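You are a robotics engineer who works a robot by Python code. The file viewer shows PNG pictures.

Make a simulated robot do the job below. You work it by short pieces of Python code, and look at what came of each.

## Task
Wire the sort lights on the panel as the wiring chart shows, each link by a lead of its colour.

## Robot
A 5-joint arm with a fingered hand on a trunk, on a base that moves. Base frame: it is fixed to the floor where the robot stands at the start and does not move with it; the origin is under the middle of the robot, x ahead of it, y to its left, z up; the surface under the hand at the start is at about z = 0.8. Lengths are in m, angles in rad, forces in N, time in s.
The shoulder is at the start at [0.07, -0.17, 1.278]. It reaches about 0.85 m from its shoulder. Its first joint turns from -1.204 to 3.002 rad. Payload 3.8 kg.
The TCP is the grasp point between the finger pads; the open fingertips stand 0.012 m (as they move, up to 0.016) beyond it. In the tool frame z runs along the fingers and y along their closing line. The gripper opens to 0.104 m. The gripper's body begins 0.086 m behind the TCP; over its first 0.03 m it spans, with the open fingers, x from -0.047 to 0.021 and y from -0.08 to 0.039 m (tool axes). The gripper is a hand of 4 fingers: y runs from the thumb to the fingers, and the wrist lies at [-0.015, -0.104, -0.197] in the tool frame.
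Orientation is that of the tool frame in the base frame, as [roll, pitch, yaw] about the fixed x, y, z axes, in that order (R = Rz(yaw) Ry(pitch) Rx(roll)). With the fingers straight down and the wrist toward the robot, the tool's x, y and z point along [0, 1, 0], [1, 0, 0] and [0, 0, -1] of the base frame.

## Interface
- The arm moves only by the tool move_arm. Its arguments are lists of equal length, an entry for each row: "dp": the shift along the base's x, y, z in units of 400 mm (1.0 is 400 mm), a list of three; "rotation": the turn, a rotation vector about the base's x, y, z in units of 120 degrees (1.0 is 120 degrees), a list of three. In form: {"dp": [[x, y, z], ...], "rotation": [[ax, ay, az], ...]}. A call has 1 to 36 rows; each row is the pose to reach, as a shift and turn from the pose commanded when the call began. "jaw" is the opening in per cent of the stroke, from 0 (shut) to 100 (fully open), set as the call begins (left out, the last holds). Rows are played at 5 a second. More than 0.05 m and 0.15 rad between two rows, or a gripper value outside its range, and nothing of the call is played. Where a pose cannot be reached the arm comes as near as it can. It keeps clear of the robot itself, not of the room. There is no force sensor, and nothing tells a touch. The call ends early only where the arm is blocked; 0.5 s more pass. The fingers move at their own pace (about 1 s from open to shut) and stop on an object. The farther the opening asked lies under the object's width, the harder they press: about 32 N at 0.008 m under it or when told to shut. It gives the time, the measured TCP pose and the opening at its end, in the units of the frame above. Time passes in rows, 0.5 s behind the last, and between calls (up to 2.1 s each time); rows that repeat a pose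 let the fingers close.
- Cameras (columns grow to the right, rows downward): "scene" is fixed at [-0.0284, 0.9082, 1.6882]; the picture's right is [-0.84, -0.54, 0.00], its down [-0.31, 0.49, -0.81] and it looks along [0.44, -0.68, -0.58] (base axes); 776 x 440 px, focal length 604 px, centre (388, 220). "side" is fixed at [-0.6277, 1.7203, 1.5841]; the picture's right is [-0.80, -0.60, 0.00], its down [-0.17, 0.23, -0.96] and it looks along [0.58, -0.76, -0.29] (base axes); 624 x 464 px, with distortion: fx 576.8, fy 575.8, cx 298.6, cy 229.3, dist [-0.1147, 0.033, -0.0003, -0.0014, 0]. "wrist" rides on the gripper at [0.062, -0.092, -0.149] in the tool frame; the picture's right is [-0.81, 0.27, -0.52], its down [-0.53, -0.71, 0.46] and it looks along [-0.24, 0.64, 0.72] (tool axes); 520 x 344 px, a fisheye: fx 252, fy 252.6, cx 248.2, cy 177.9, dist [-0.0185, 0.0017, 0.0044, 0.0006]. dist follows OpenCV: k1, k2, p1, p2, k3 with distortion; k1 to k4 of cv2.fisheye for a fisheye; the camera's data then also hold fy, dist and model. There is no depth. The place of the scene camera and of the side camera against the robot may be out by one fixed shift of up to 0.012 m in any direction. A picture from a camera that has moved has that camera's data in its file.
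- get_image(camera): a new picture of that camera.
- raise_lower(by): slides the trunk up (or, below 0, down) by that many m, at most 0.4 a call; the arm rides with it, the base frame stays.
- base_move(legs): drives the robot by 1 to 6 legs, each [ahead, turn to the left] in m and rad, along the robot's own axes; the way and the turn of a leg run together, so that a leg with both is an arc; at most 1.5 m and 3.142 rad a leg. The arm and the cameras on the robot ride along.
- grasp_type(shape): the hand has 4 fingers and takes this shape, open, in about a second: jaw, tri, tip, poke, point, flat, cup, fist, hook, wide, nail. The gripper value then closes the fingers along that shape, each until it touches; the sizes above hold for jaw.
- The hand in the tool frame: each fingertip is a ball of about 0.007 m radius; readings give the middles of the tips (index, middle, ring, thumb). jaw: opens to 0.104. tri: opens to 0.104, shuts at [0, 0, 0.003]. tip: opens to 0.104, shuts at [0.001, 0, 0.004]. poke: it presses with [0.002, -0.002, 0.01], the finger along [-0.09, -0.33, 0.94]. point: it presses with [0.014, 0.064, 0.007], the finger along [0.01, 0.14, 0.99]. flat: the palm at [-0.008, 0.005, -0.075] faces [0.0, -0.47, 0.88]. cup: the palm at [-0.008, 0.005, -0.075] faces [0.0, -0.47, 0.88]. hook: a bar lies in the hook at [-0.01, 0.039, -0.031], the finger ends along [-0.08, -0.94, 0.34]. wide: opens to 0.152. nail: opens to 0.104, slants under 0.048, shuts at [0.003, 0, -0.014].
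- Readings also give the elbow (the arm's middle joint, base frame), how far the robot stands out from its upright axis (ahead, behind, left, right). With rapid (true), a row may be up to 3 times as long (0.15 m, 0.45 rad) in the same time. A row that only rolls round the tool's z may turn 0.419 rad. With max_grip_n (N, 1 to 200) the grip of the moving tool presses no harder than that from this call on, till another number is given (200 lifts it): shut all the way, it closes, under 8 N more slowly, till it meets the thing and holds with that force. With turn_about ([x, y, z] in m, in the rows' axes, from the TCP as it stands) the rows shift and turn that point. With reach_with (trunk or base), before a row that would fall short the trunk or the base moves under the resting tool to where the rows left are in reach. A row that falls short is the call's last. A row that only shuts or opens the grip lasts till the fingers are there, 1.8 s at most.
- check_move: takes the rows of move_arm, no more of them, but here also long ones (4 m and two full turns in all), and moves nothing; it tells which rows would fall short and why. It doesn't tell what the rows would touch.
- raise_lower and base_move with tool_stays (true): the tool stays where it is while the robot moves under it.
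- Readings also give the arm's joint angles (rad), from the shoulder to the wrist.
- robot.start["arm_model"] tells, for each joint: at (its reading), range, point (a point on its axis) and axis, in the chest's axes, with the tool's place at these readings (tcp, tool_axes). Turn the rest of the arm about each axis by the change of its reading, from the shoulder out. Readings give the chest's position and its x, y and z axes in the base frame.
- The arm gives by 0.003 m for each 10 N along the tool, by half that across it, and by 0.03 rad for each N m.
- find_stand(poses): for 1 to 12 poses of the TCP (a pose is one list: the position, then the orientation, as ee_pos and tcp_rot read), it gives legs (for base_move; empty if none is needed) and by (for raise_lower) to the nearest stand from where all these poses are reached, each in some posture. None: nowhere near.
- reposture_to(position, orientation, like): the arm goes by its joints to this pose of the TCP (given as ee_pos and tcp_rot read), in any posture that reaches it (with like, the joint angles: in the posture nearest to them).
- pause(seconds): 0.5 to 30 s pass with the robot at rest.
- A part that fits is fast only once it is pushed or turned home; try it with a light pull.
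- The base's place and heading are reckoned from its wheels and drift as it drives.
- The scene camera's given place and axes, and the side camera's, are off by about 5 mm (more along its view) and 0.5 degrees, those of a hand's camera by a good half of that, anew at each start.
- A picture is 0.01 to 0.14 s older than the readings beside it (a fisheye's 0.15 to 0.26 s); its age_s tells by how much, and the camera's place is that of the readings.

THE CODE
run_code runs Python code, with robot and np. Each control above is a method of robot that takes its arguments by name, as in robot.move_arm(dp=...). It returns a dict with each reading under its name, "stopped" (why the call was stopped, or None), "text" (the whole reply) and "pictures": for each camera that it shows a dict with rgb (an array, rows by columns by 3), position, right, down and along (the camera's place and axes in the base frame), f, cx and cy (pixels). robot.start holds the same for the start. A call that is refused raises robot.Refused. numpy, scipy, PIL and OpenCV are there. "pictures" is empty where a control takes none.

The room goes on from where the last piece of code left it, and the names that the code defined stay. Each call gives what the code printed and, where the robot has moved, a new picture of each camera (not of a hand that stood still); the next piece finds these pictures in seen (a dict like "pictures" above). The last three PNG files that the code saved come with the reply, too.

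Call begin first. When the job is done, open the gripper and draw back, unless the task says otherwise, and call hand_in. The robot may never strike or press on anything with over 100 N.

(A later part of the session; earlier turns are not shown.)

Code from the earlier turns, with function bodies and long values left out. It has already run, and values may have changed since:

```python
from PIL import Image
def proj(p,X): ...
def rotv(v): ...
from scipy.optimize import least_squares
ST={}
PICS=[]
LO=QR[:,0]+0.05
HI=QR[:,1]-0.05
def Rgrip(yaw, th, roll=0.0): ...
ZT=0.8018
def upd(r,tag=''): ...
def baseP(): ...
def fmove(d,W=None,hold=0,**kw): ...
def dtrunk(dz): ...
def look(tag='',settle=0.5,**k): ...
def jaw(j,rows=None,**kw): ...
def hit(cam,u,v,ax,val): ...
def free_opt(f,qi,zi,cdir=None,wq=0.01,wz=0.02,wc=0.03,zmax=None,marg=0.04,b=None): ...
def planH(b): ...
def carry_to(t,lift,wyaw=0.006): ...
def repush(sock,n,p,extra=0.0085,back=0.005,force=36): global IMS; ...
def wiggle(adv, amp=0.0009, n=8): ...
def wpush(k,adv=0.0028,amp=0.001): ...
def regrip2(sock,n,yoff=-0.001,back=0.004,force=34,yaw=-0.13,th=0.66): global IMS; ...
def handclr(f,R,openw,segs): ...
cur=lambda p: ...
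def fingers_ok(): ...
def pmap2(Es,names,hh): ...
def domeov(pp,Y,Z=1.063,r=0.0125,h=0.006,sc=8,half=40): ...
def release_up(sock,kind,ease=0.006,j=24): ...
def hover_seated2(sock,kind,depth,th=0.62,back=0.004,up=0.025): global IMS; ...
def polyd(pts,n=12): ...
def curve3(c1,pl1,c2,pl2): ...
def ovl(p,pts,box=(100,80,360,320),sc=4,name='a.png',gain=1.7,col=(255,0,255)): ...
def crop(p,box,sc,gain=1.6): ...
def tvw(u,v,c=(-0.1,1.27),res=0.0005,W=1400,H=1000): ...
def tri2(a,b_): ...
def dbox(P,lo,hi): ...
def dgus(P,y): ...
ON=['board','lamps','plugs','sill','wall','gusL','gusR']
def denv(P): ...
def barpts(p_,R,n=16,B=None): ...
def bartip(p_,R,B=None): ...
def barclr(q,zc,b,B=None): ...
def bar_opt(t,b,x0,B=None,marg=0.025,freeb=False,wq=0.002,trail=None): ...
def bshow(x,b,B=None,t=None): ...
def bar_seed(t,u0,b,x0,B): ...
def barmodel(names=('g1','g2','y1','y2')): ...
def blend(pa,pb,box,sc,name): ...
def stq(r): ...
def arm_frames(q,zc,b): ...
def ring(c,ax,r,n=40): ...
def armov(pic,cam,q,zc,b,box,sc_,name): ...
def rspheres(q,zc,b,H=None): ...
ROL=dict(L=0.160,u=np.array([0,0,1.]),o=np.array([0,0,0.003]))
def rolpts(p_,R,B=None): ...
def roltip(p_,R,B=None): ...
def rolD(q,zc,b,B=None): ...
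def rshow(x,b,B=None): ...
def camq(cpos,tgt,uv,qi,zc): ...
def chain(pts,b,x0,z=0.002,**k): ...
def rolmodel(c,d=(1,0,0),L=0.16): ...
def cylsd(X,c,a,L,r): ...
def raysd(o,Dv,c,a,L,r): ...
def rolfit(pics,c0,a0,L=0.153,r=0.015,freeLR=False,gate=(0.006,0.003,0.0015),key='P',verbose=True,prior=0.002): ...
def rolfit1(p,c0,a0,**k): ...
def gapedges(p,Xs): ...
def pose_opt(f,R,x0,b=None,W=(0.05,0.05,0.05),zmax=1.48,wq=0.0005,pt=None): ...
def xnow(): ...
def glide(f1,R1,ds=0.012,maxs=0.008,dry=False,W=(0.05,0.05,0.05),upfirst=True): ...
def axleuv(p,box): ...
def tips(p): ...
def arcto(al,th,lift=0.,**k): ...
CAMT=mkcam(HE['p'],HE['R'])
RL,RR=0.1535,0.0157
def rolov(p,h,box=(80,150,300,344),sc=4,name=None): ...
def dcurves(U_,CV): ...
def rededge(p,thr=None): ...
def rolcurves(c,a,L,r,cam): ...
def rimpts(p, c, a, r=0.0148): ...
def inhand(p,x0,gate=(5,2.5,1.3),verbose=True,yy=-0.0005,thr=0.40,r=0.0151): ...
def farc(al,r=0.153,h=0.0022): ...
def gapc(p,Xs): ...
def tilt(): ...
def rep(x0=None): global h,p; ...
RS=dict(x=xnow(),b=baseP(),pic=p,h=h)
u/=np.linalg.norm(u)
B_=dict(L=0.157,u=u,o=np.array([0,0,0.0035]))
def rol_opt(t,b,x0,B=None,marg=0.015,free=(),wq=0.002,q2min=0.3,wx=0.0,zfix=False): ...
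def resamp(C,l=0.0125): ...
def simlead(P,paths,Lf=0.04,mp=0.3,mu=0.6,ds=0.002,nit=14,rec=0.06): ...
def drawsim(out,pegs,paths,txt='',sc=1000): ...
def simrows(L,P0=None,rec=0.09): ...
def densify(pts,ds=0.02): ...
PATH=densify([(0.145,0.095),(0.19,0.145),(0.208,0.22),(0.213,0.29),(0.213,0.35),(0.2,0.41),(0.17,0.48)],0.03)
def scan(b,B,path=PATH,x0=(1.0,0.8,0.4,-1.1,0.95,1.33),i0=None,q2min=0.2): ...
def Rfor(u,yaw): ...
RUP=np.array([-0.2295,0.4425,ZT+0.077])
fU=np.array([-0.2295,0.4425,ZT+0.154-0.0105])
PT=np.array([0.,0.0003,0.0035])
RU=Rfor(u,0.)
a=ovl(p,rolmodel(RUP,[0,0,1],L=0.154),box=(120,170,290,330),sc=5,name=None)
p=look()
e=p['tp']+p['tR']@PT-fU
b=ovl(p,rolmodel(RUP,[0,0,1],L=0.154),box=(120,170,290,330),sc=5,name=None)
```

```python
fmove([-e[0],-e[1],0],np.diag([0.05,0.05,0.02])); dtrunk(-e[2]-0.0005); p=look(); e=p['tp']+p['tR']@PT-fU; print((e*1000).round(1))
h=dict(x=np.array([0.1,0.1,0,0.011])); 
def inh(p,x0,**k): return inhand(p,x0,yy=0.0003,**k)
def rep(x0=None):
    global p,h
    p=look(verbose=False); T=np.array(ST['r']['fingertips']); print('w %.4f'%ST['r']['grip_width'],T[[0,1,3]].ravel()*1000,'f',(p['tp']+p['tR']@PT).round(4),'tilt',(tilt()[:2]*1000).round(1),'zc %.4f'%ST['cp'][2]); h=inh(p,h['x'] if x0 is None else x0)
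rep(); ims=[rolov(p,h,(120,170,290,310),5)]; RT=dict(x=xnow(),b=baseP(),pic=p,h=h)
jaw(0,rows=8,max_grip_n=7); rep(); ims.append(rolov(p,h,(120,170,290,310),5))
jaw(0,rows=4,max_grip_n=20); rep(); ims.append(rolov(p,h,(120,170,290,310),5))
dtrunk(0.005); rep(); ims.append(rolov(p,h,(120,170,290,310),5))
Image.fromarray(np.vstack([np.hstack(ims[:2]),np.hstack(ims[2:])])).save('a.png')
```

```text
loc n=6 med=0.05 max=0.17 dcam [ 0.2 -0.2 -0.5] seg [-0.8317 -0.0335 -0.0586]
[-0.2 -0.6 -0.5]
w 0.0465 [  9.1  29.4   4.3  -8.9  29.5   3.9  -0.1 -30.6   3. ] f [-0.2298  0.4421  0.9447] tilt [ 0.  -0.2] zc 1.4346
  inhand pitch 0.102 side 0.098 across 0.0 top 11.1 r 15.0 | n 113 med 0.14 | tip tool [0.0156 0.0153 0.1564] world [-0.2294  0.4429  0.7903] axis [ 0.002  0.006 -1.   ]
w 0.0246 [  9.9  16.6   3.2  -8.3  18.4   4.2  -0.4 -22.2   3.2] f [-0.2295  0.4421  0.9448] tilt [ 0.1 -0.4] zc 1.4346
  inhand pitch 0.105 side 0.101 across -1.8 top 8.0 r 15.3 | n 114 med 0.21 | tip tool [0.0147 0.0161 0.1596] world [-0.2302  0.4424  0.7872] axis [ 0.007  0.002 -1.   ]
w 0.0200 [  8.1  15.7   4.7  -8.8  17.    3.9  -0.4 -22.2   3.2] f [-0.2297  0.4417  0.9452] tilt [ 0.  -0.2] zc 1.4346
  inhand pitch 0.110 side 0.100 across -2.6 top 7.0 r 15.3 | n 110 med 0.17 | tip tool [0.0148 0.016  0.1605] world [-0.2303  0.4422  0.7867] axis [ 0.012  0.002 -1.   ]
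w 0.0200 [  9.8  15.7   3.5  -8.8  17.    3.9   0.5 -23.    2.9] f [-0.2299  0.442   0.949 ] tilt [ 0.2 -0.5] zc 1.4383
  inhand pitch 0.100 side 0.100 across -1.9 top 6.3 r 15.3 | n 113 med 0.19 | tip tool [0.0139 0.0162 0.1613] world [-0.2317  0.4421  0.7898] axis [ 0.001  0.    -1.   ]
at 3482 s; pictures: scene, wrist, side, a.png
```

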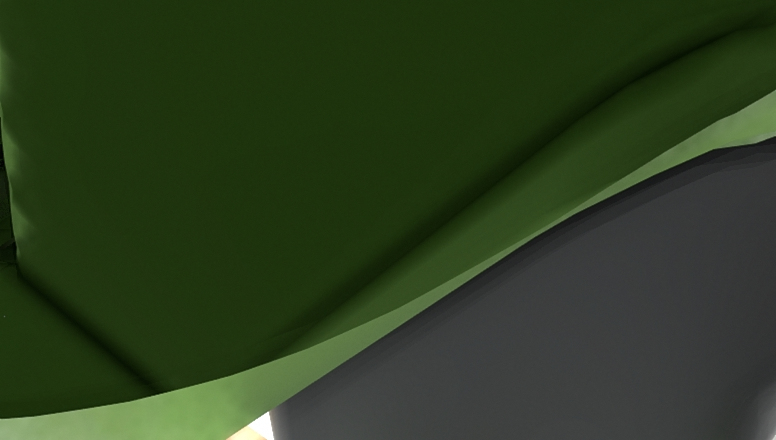

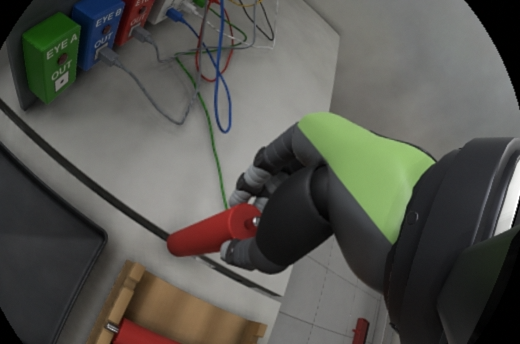

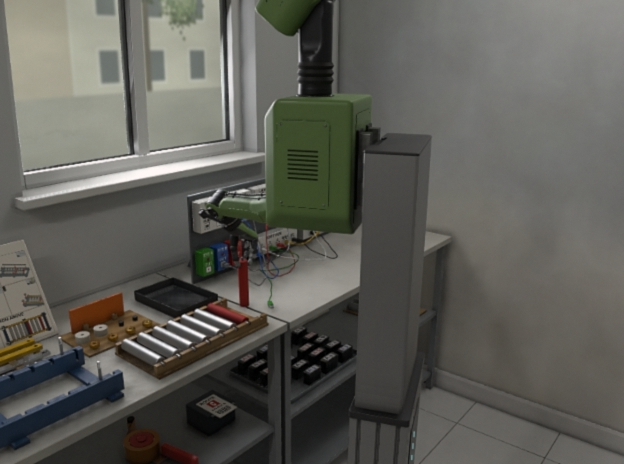

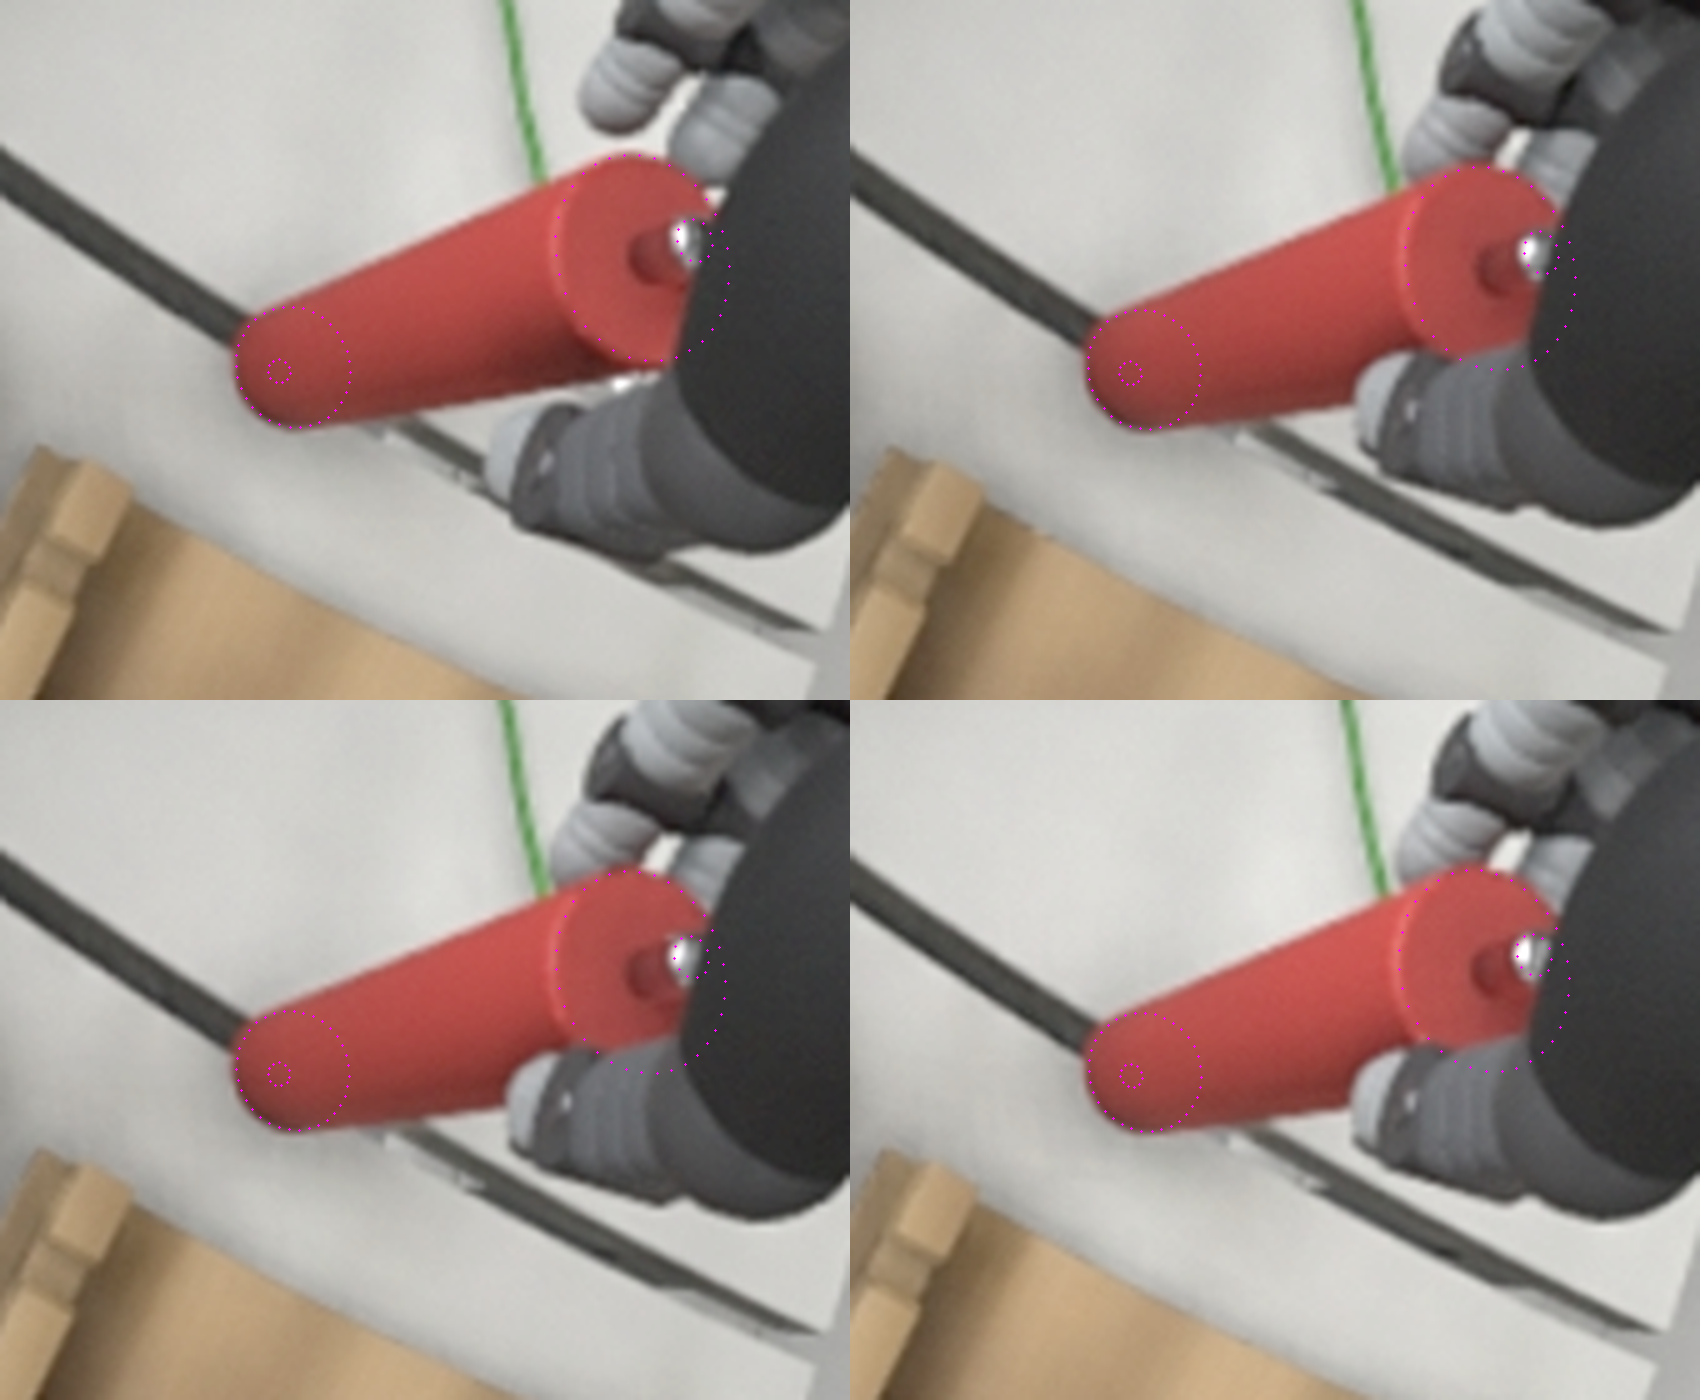

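```python
def inh(p,x0,**k): return inhand(p,x0,yy=-0.0019,**k)
rep([0.1,0.1,0,0.011])
upd(robot.pause(seconds=15),'pause'); rep()
for i in range(3): dtrunk(0.005); dtrunk(-0.005)
rep()
for i in range(2):
    fmove([0.012,0,0],np.diag([0.1,0.1,0.02])); fmove([-0.012,0,0],np.diag([0.1,0.1,0.02]))
rep(); Image.fromarray(rolov(p,h,(120,170,290,310),7)).save('a.png')
```

```text
w 0.0197 [  7.3  17.3   3.5  -8.   16.8   4.4   1.4 -22.2   4. ] f [-0.2299  0.442   0.9492] tilt [ 0.2 -0.5] zc 1.4384
  inhand pitch 0.095 side 0.106 across 0.0 top 11.2 r 15.0 | n 113 med 0.20 | tip tool [0.0145 0.0144 0.1563] world [-0.2306  0.4433  0.7951] axis [-0.005 -0.006 -1.   ]
w 0.0194 [  9.3  16.4   4.3  -9.1  17.1   3.8   0.3 -22.9   2.2] f [-0.2299  0.4418  0.9493] tilt [ 0.2 -0.5] zc 1.4384
  inhand pitch 0.098 side 0.105 across -0.5 top 11.0 r 15.0 | n 112 med 0.15 | tip tool [0.0146 0.0143 0.1564] world [-0.2306  0.4432  0.795 ] axis [-0.001 -0.005 -1.   ]
w 0.0180 [ 10.7  15.8   4.   -7.9  15.8   4.    2.3 -23.5   3.8] f [-0.2298  0.4414  0.9505] tilt [ 0.3 -0.6] zc 1.4415
  inhand pitch 0.104 side 0.105 across 0.1 top 9.7 r 15.1 | n 115 med 0.16 | tip tool [0.0162 0.0143 0.1576] world [-0.2291  0.4432  0.7948] axis [ 0.003 -0.003 -1.   ]
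w 0.0180 [ 10.2  14.9   3.6  -7.9  15.8   4.    1.6 -23.4   3.8] f [-0.2281  0.4427  0.9507] tilt [ 0.2 -0.7] zc 1.4414
  inhand pitch 0.117 side 0.117 across -0.1 top 9.3 r 15.1 | n 115 med 0.18 | tip tool [0.0181 0.0163 0.1575] world [-0.2255  0.4429  0.7947] axis [ 0.017 -0.013 -1.   ]
at 3508 s; pictures: scene, wrist, side, a.png
```

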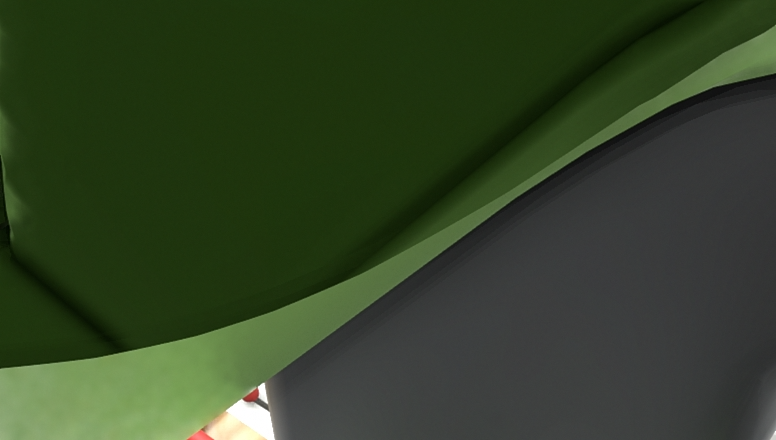

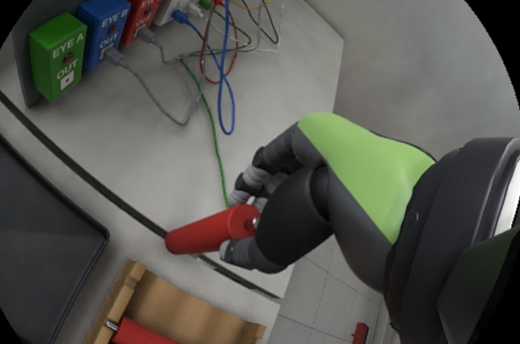

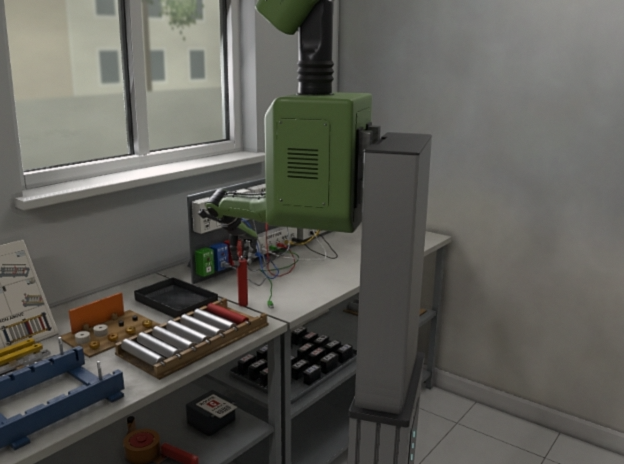

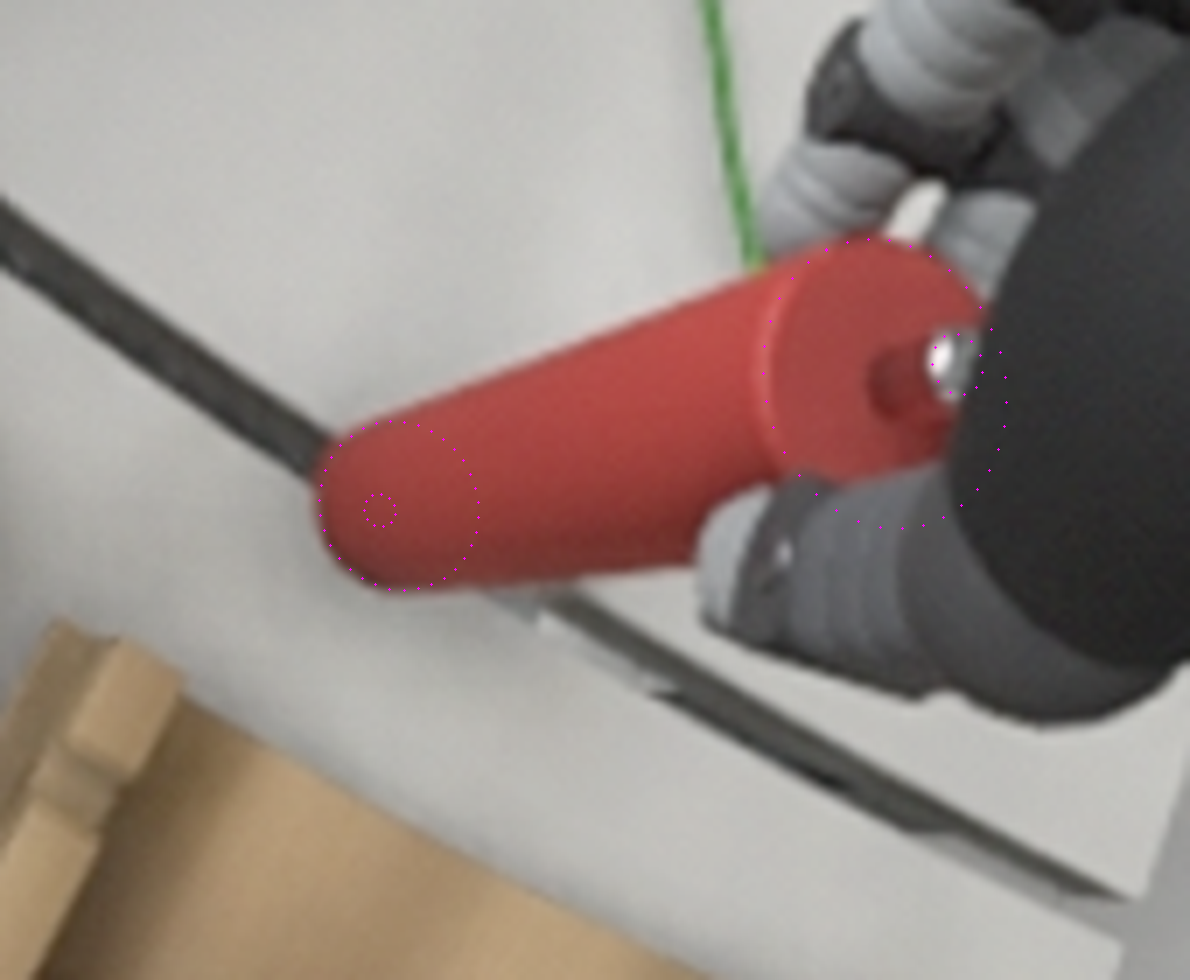

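```python
from scipy.ndimage import map_coordinates
def thumbv(p):
    im=p['rgb'].astype(float); rd=(im[...,0]-0.5*(im[...,1]+im[...,2]))/(im[...,0]+15); out=[]
    for u_ in (228,230,232,234):
        v=np.arange(232,250,0.1); y=map_coordinates(rd,[v,np.full_like(v,u_)],order=1); k=np.where(y<0.3)[0]; out.append(v[k[0]] if len(k) else np.nan)
    return np.mean(out)
WP_=[q for q in PICS[-12:] if q['cam']=='wrist'][-7:]
print([round(thumbv(q),2) for q in WP_])
TV0=thumbv(WP_[3])
def inh(p,x0,**k):
    dv=thumbv(p)-TV0; dv=dv if abs(dv)<4 else 0; print('  thumb %.2f'%dv,end=''); return inhand(p,x0,yy=-0.0019-dv/1150,**k)
rep()
for j in range(2):
    for i in range(3): dtrunk(0.005); dtrunk(-0.005)
    for i in range(2): fmove([0.012,0,0],np.diag([0.1,0.1,0.02])); fmove([-0.012,0,0],np.diag([0.1,0.1,0.02]))
    rep()
Image.fromarray(rolov(p,h,(120,170,290,310),7)).save('a.png')
```

```text
[np.float64(239.92), np.float64(239.97), np.float64(239.32), np.float64(238.7), np.float64(239.3), np.float64(238.5), np.float64(238.65)]
w 0.0180 [ 10.2  14.9   3.6  -7.9  15.8   4.    1.6 -23.4   3.8] f [-0.2282  0.4427  0.9506] tilt [ 0.2 -0.7] zc 1.4415
  thumb 0.00  inhand pitch 0.117 side 0.117 across 0.0 top 9.4 r 15.1 | n 116 med 0.18 | tip tool [0.0181 0.0162 0.1575] world [-0.2256  0.443   0.7947] axis [ 0.017 -0.012 -1.   ]
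w 0.0183 [ 11.7  14.7   4.9  -7.7  17.5   3.1   2.6 -23.5   4.6] f [-0.2291  0.4423  0.9511] tilt [ 0.2 -0.5] zc 1.4415
  thumb -0.30  inhand pitch 0.101 side 0.110 across -0.4 top 8.9 r 15.1 | n 113 med 0.17 | tip tool [0.0153 0.0154 0.1584] world [-0.2294  0.4427  0.7947] axis [ 0.001 -0.01  -1.   ]
w 0.0183 [  9.7  14.9   3.8  -6.5  17.1   3.5   2.5 -23.1   3.3] f [-0.2286  0.443   0.9515] tilt [ 0.2 -0.7] zc 1.4414
  thumb -0.77  inhand pitch 0.100 side 0.109 across -1.0 top 7.9 r 15.1 | n 114 med 0.17 | tip tool [0.0146 0.0159 0.1595] world [-0.229   0.4427  0.794 ] axis [ 0.004 -0.012 -1.   ]
at 3526 s; pictures: scene, wrist, side, a.png
```

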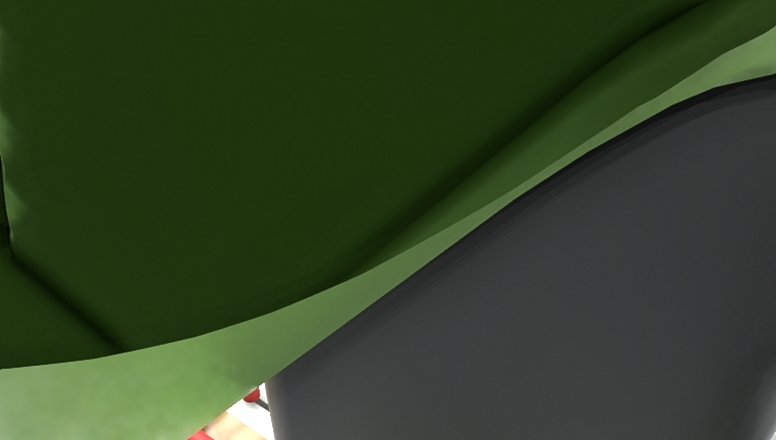

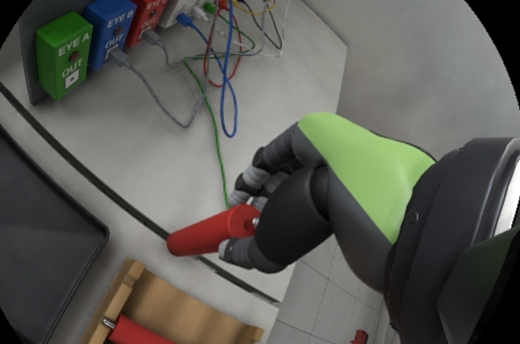

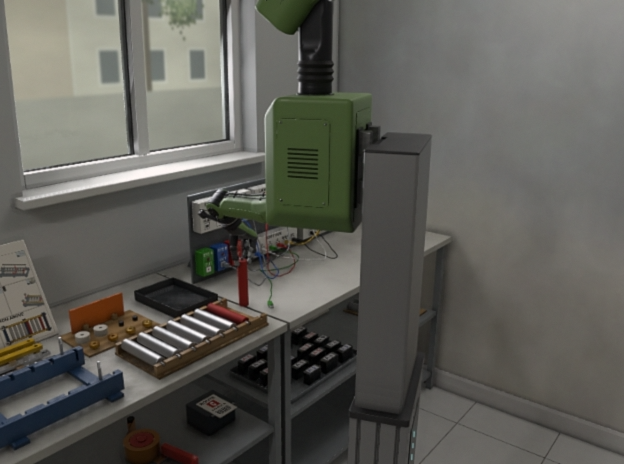

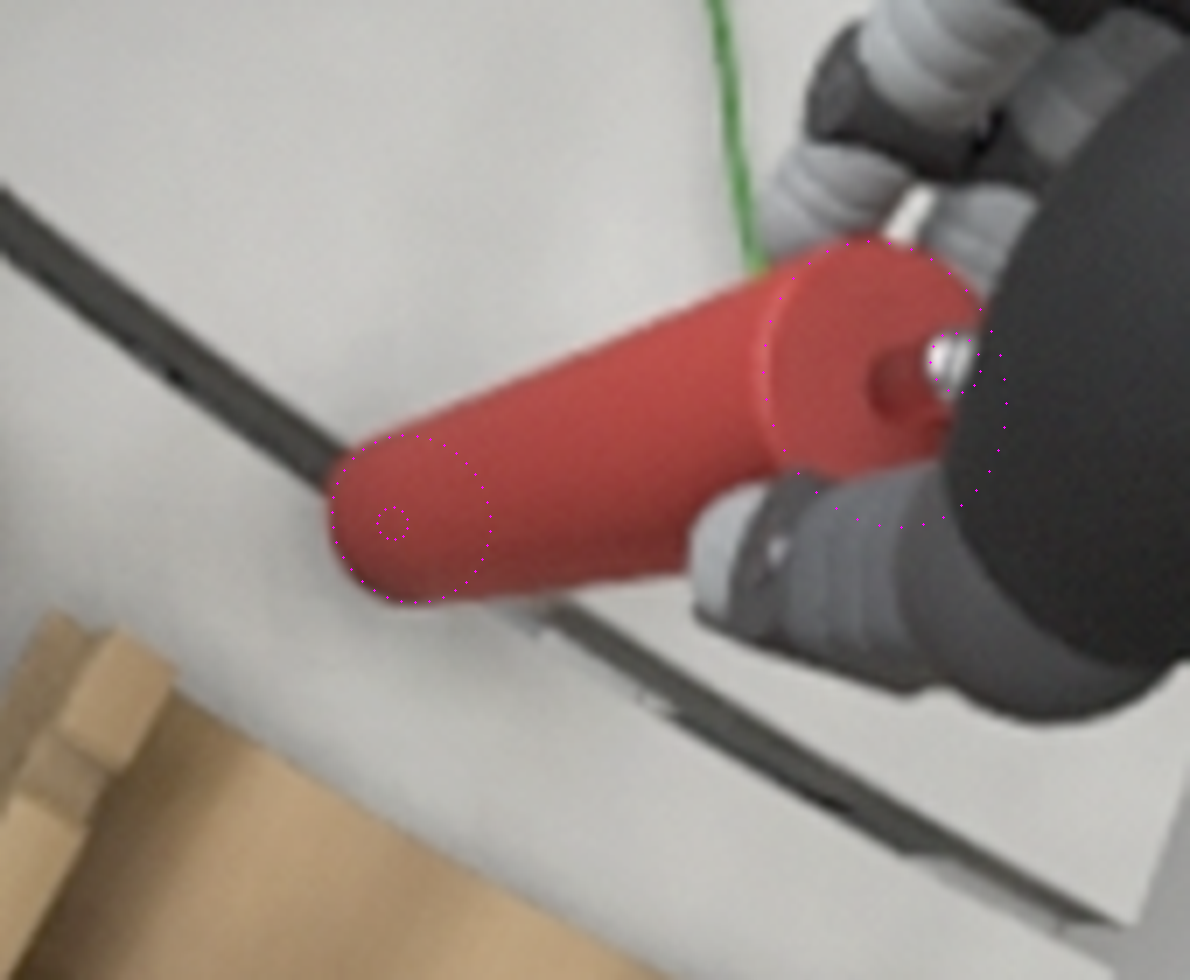

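```python
def inh(p,x0,**k): return inhand(p,x0,yy=-0.0025,**k)
for dz in (-0.003,-0.002,-0.001,-0.001,-0.001,-0.001):
    dtrunk(dz); rep()
    if tilt()[0]<-0.00005: break
```

```text
w 0.0183 [  9.7  14.9   3.8  -6.5  17.1   3.5   2.5 -23.1   3.3] f [-0.2292  0.443   0.9478] tilt [ 0.1 -0.6] zc 1.4372
  inhand pitch 0.082 side 0.112 across 0.2 top 10.5 r 15.0 | n 111 med 0.15 | tip tool [0.0128 0.0147 0.157 ] world [-0.2312  0.4432  0.793 ] axis [-0.013 -0.017 -1.   ]
w 0.0183 [  9.7  14.9   3.8  -6.5  17.1   3.5   2.5 -23.1   3.3] f [-0.2286  0.4426  0.9462] tilt [ 0.1 -0.5] zc 1.4348
  inhand pitch 0.074 side 0.109 across 0.2 top 10.7 r 14.9 | n 110 med 0.18 | tip tool [0.0116 0.0144 0.157 ] world [-0.2318  0.4432  0.7917] axis [-0.022 -0.014 -1.   ]
w 0.0183 [  9.7  14.9   3.8  -6.5  17.1   3.5   2.5 -23.1   3.3] f [-0.2283  0.4427  0.9462] tilt [-0.3 -0.1] zc 1.4349
  inhand pitch 0.075 side 0.113 across -0.2 top 10.4 r 15.0 | n 108 med 0.15 | tip tool [0.0113 0.0149 0.1572] world [-0.2319  0.443   0.7915] axis [-0.021 -0.016 -1.   ]
at 3529 s; pictures: scene, wrist, side
```

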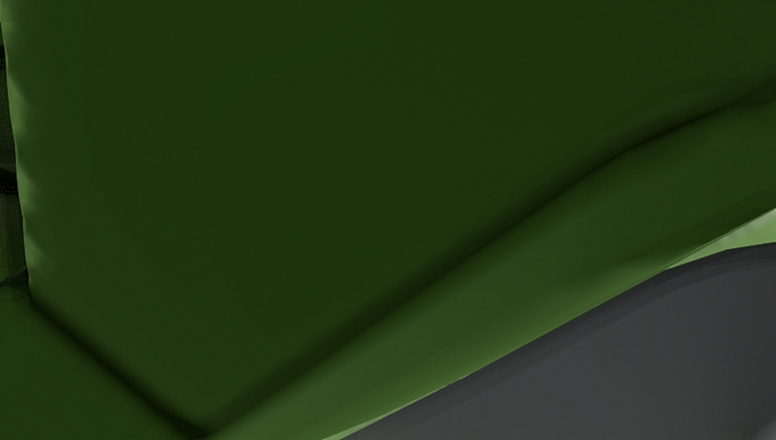

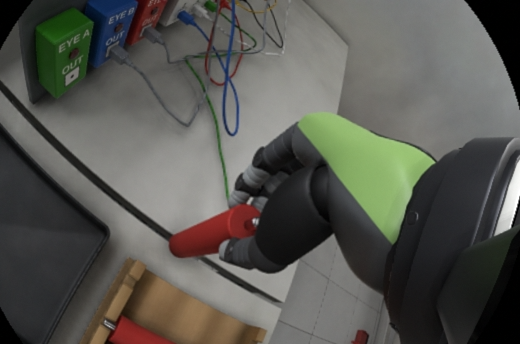

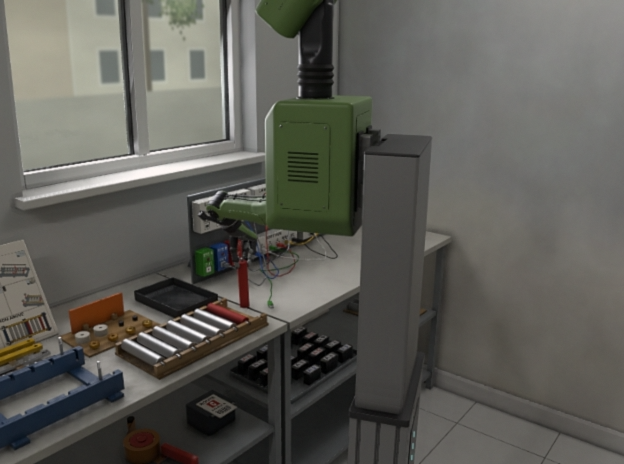

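```python
fmove([-0.003,-0.0015,0],np.diag([0.1,0.1,0.02])); jaw(0,rows=2,max_grip_n=5); jaw(35,rows=3); upd(robot.pause(seconds=1),'pause'); jaw(42,rows=1)
p=look(); o=rolfit([p],RUP,[0,0,1],L=0.154,r=0.0155,gate=(0.004,0.002),prior=0.02)
h=inhand(p,[0.1,0.1,0,0.011],yy=0.0003); 
cb=hit(p['P'],*proj(CAMT,h['c']+h['a']*RL/2)[0],2,ZT); print('foot',cb,'hand',p['tp']+p['tR']@PT,p['tR'].T@[0,0,-1])
Image.fromarray(ovl(p,rolmodel(np.r_[cb[:2],ZT+0.077],[0,0,1],L=0.154),box=(120,170,290,310),sc=6,name=None)).save('a.png')
```

```text
loc n=6 med=0.07 max=0.16 dcam [ 0.2  0.4 -1.2] seg [-0.8317 -0.0335 -0.059 ]
roller c [-0.2341  0.4409  0.8746] a [-0.006 -0.009  1.   ] L 0.1540 r 0.0155 n [128] med 0.16 mm
  inhand pitch 0.104 side 0.087 across -1.6 top 10.6 r 15.2 | n 112 med 0.15 | tip tool [0.0144 0.0138 0.1571] world [-0.2324  0.4428  0.7894] axis [ 0.005  0.006 -1.   ]
foot [-0.2324  0.4429  0.8018] hand [-0.2316  0.4419  0.9443] [0.098  0.0932 0.9909]
at 3535 s; pictures: scene, wrist, side, a.png
```

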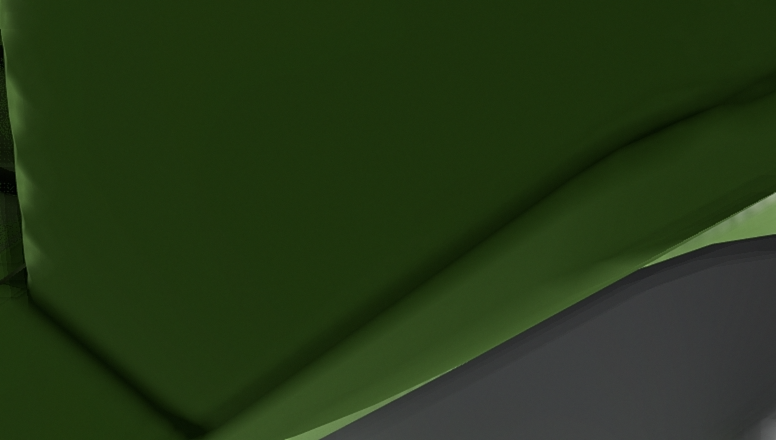

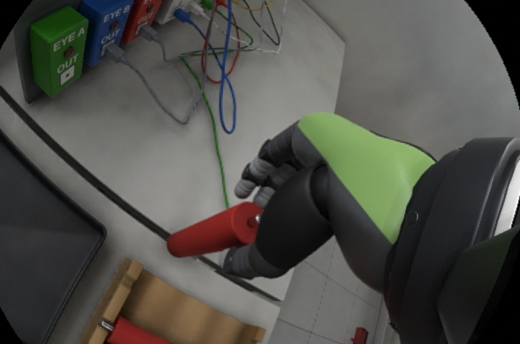

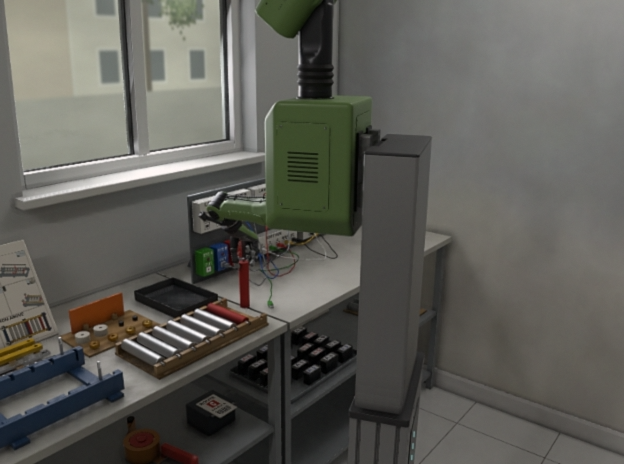

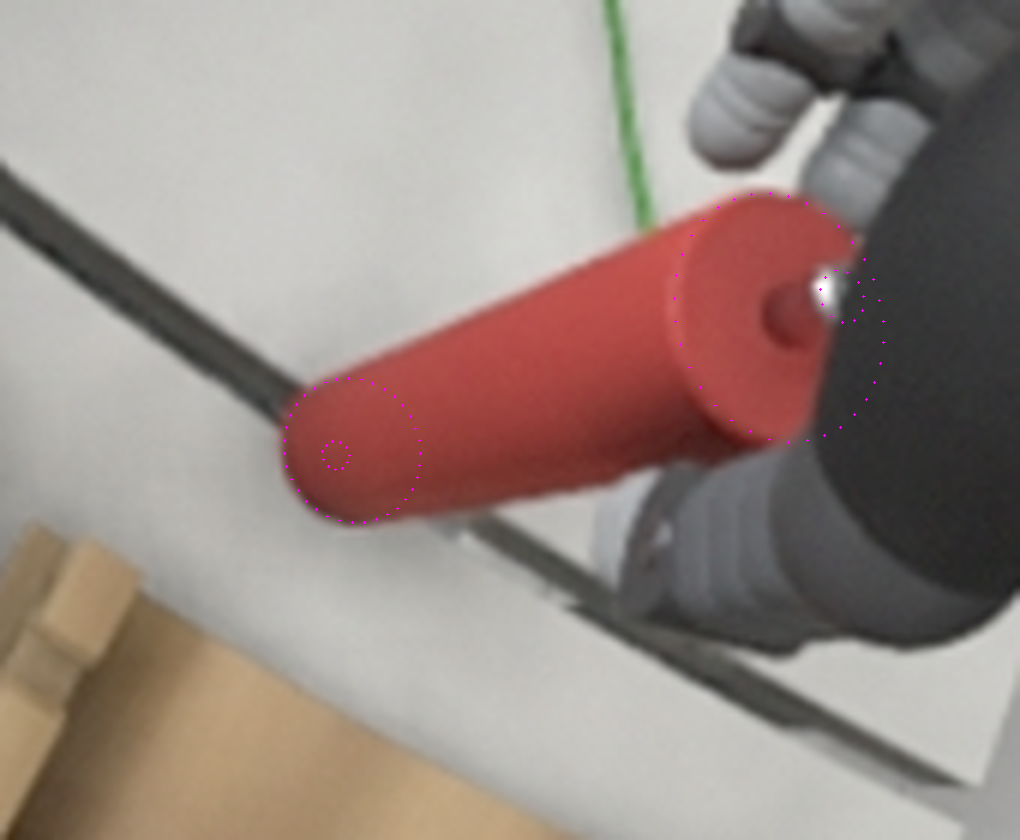

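```python
RUP=np.array([-0.2326,0.4427,ZT+0.077]); fU=np.array([-0.2326,0.4427,0.9420]); PT=np.array([0.0,-0.0012,0.0035])
e=p['tp']+p['tR']@PT-fU; print(e); fmove([-e[0],-e[1],0],np.diag([0.05,0.05,0.02])); dtrunk(-e[2])
def inh(p,x0,**k): return inhand(p,x0,yy=-0.0012,**k)
rep([0.1,0.1,0,0.0135]); RT=dict(x=xnow(),b=baseP(),pic=p,h=h,f=p['tp']+p['tR']@PT,R=p['tR'].copy())
jaw(0,rows=8,max_grip_n=7); jaw(0,rows=4,max_grip_n=13); rep()
dtrunk(0.008); dtrunk(0.008); rep(); pA=p
for j in range(3):
    for i in range(3): dtrunk(0.012); dtrunk(-0.012)
    for i in range(2): fmove([0.02,0,0],np.diag([0.1,0.1,0.02])); fmove([-0.02,0,0],np.diag([0.1,0.1,0.02]))
    rep()
Image.fromarray(np.hstack([crop(pA,(200,185,280,270),10),crop(p,(200,185,280,270),10)])).save('a.png')
```

```text
[0.001  0.0007 0.0024]
w 0.0402 [  9.3  28.1   4.5  -9.2  28.5   3.5  -0.4 -29.6   3.6] f [-0.2327  0.4426  0.9421] tilt [ 0.1 -0.3] zc 1.4325
  inhand pitch 0.104 side 0.087 across 0.1 top 14.1 r 15.0 | n 116 med 0.16 | tip tool [0.0158 0.012  0.1535] world [-0.2321  0.4432  0.7907] axis [ 0.003  0.004 -1.   ]
w 0.0234 [  9.3  17.9   4.   -9.5  16.2   3.8  -0.1 -23.2   2.7] f [-0.2328  0.4423  0.9417] tilt [ 0.1 -0.4] zc 1.4325
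  inhand pitch 0.106 side 0.085 across -0.1 top 13.8 r 15.0 | n 115 med 0.18 | tip tool [0.0159 0.0117 0.1538] world [-0.2323  0.443   0.79  ] axis [ 0.004  0.005 -1.   ]
w 0.0233 [  9.3  17.9   4.   -9.5  16.2   3.8  -0.1 -23.2   2.7] f [-0.2331  0.4422  0.9572] tilt [ 0.1 -0.4] zc 1.4428
  inhand pitch 0.096 side 0.068 across -0.1 top 13.8 r 15.0 | n 114 med 0.13 | tip tool [0.0145 0.0091 0.1542] world [-0.2343  0.4451  0.8055] axis [-0.008  0.019 -1.   ]
w 0.0233 [  8.8  17.1   4.   -8.1  16.7   3.5  -0.1 -22.7   2.5] f [-0.2324  0.4432  0.9578] tilt [ 0.1 -0.5] zc 1.4460
  inhand pitch 0.092 side 0.071 across 0.0 top 13.1 r 15.1 | n 113 med 0.15 | tip tool [0.014  0.0096 0.1548] world [-0.2336  0.4449  0.8055] axis [-0.008  0.011 -1.   ]
w 0.0231 [  9.4  17.5   3.9  -8.   17.1   4.4  -1.1 -22.7   3.7] f [-0.233   0.4437  0.9581] tilt [ 0.1 -0.5] zc 1.4458
  inhand pitch 0.076 side 0.060 across -0.1 top 13.5 r 15.0 | n 112 med 0.15 | tip tool [0.0114 0.0079 0.1548] world [-0.2362  0.4455  0.8061] axis [-0.02   0.012 -1.   ]
w 0.0221 [  9.4  17.5   3.9  -8.   17.1   4.4  -1.1 -22.9   3.1] f [-0.2328  0.4436  0.958 ] tilt [ 0.4 -0.5] zc 1.4477
  inhand pitch 0.102 side 0.049 across -0.5 top 13.2 r 15.1 | n 116 med 0.15 | tip tool [0.015  0.0062 0.1548] world [-0.2332  0.4471  0.8058] axis [ 0.     0.023 -1.   ]
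at 3572 s; pictures: scene, wrist, side, a.png
```

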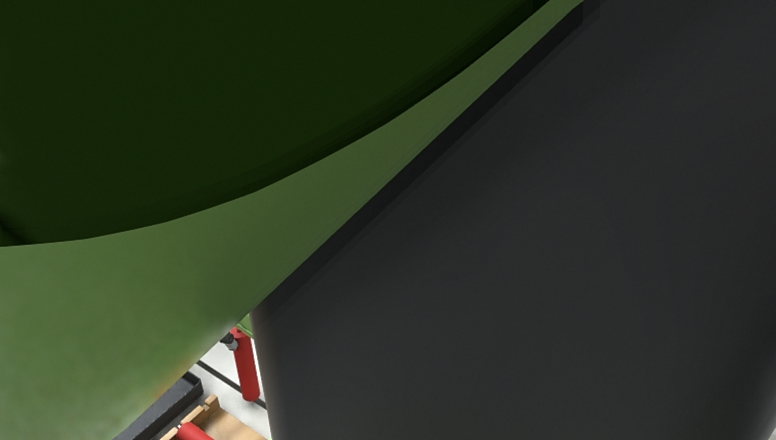

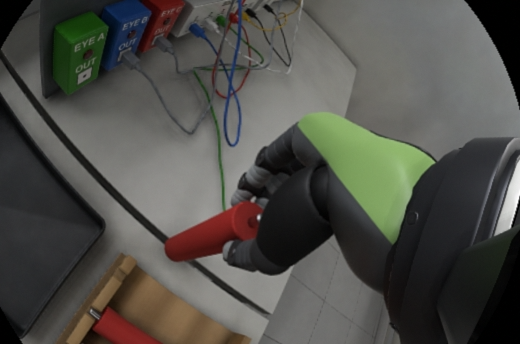

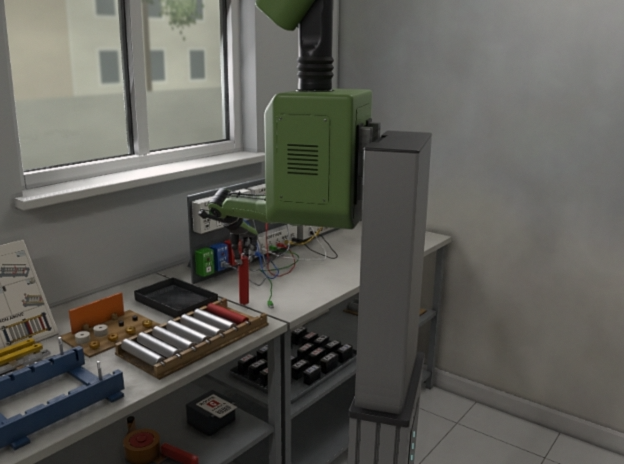

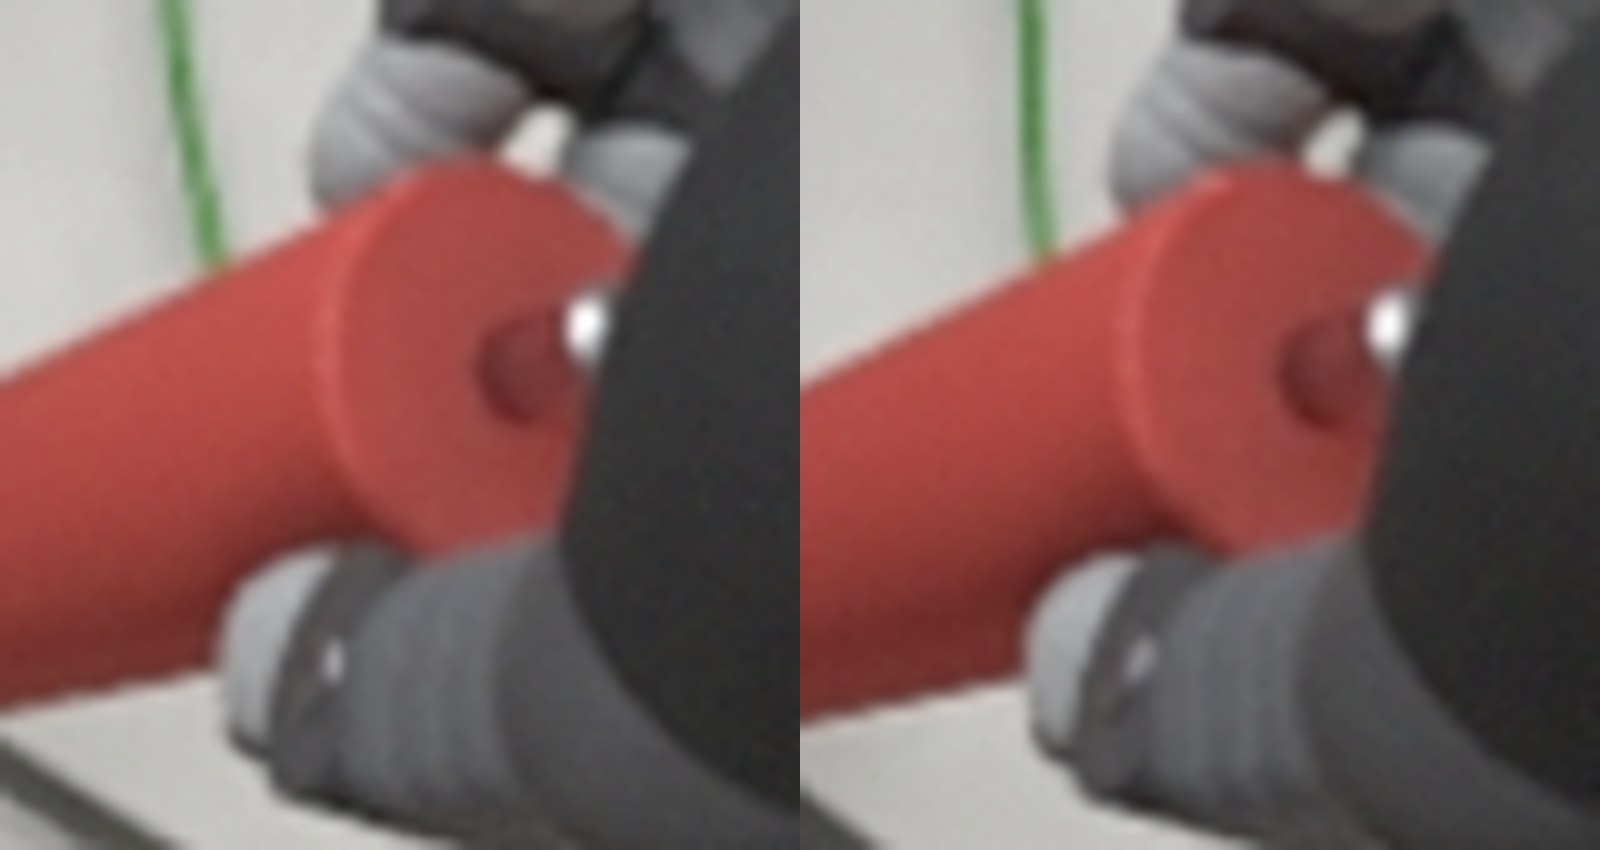

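```python
def setrol(h):
    global ROL
    tip=h['tip']+0.0008*h['a']; ROL=dict(L=0.153,u=h['a'].copy(),o=tip-0.153*h['a'])
setrol(h); print(ROL)
def rol_opt2(t,b,x0,marg=0.025,wt=(3,3,3),wq=0.004,wv=0.01,q2min=0.2,mr=0.012,zfix=False,B=None):
    B=B or ROL
    def F(x):
        D,Db,nm,p_,R=rolD(x[:5],x0[5] if zfix else x[5],b,B)
        return np.r_[np.array(wt)*(roltip(p_,R,B)-t),np.minimum(D.min(0)-marg,0),np.minimum(Db.min(0)-mr,0),wq*(x-x0),wv*(R@B['u'])[:2]]
    lo=np.r_[LO,1.05];hi=np.r_[HI,1.48]; lo[2]=q2min
    x=least_squares(F,np.clip(x0,lo+1e-4,hi-1e-4),bounds=(lo,hi),max_nfev=60).x
    if zfix: x[5]=x0[5]
    return x
def rs2(x,b,B=None):
    B=B or ROL; D,Db,nm,p_,R=rolD(x[:5],x[5],b,B); o=np.argsort(D.min(1))[:2]; k=Db.min(1).argmin()
    return 'q %s zc %.3f tip %s ax %s | %s | rol-%s %.0f'%(x[:5].round(2),x[5],roltip(p_,R,B).round(3),(R@B['u'])[:2].round(2),' '.join('%s-%s %.0f'%(nm[D[i].argmin()],ON[i],D[i].min()*1000) for i in o),ON[k],Db.min()*1000)
bW=np.array([-0.675,0.315,0.95])
x=rol_opt2([0.145,0.095,ZT+0.001],bW,np.array([0.95,0.8,0.35,-1.15,0.95,1.35]),marg=0.02,wq=0.001,wv=0.005); print(rs2(x,bW))
for z in np.arange(0.83,1.2,0.03):
    x=rol_opt2([0.12,0.10,z],bW,x,wt=(0.05,0.05,3),mr=0.025); print(rs2(x,bW))
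for X_ in (0.06,0.0,-0.06,-0.12,-0.2):
    x=rol_opt2([X_,0.12,1.18],bW,x,wt=(1,0.05,3),mr=0.025); print(rs2(x,bW))
```

```text
{'L': 0.153, 'u': array([0.1014, 0.0488, 0.9936]), 'o': array([-0.0004, -0.0012,  0.0036])}
q [ 1.04  1.15  0.2  -1.36  1.16] zc 1.250 tip [0.145 0.095 0.804] ax [0.03 0.11] | fore-board 15 cam-sill 19 | rol-board 72
q [ 0.75  1.    0.37 -1.29  1.  ] zc 1.351 tip [0.12  0.096 0.83 ] ax [-0.09 -0.12] | cam-sill 25 flange-board 25 | rol-board 54
q [ 0.78  0.93  0.2  -1.09  0.8 ] zc 1.439 tip [0.09  0.114 0.86 ] ax [-0.18 -0.14] | flange-board 24 palm0-sill 24 | rol-board 26
q [ 0.45  0.93  0.56 -1.21  1.24] zc 1.478 tip [0.127 0.084 0.89 ] ax [ 0.03 -0.22] | thumb3-board 21 back-sill 22 | rol-board 55
q [ 0.47  0.89  0.78 -1.53  1.64] zc 1.480 tip [0.138 0.168 0.92 ] ax [ 0.15 -0.12] | cam-sill 24 thumb3-board 24 | rol-board 47
q [ 0.6   0.97  0.59 -1.58  1.58] zc 1.476 tip [0.117 0.107 0.95 ] ax [ 0.05 -0.15] | knuckle-sill 25 ring-board 28 | rol-board 41
q [ 0.73  1.03  0.5  -1.63  1.53] zc 1.467 tip [0.118 0.104 0.98 ] ax [ 0.03 -0.09] | pip-sill 25 ftip-board 48 | rol-board 46
q [ 0.82  1.07  0.45 -1.64  1.49] zc 1.473 tip [0.118 0.102 1.01 ] ax [ 0.02 -0.04] | pip-sill 27 cam-wall 48 | rol-sill 37
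q [ 0.87  1.1   0.45 -1.67  1.45] zc 1.480 tip [0.119 0.1   1.04 ] ax [ 0.02 -0.01] | ftip-sill 33 cam-wall 45 | rol-sill 35
q [ 0.9   1.13  0.5  -1.73  1.4 ] zc 1.480 tip [0.12  0.099 1.07 ] ax [0.02 0.01] | ftip-sill 44 cam-wall 45 | rol-sill 34
q [ 0.92  1.16  0.56 -1.79  1.35] zc 1.480 tip [0.12  0.099 1.1  ] ax [0.02 0.02] | cam-wall 47 ftip-sill 67 | rol-sill 33
q [ 0.94  1.19  0.64 -1.85  1.3 ] zc 1.480 tip [0.12  0.099 1.13 ] ax [0.02 0.02] | cam-wall 52 ftip-sill 93 | rol-sill 33
q [ 0.95  1.21  0.72 -1.9   1.23] zc 1.480 tip [0.119 0.099 1.16 ] ax [0.02 0.02] | cam-wall 59 ftip-sill 122 | rol-sill 34
q [ 0.97  1.24  0.79 -1.94  1.15] zc 1.480 tip [0.118 0.099 1.19 ] ax [0.03 0.01] | cam-wall 68 ftip-sill 151 | rol-sill 41
q [ 1.05  1.24  0.67 -1.96  0.87] zc 1.480 tip [0.06  0.104 1.18 ] ax [-0.19  0.09] | cam-wall 76 ftip-sill 141 | rol-board 53
q [ 1.16  1.29  0.49 -1.96  0.64] zc 1.480 tip [0.    0.092 1.18 ] ax [-0.36  0.19] | cam-wall 91 ftip-sill 146 | rol-board 64
q [ 1.25  1.35  0.3  -1.96  0.49] zc 1.480 tip [-0.06   0.084  1.18 ] ax [-0.48  0.31] | cam-wall 112 pip-sill 152 | rol-lamps 84
q [ 1.22  1.37  0.2  -1.96  0.27] zc 1.480 tip [-0.12   0.065  1.18 ] ax [-0.65  0.29] | cam-wall 136 dip-board 141 | rol-lamps 118
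q [ 0.83  1.28  0.2  -1.96  0.01] zc 1.480 tip [-0.199 -0.015  1.18 ] ax [-0.89 -0.04] | pip-board 102 pip-lamps 107 | rol-lamps 135
at 3572 s; pictures: none, as the robot has not moved
```

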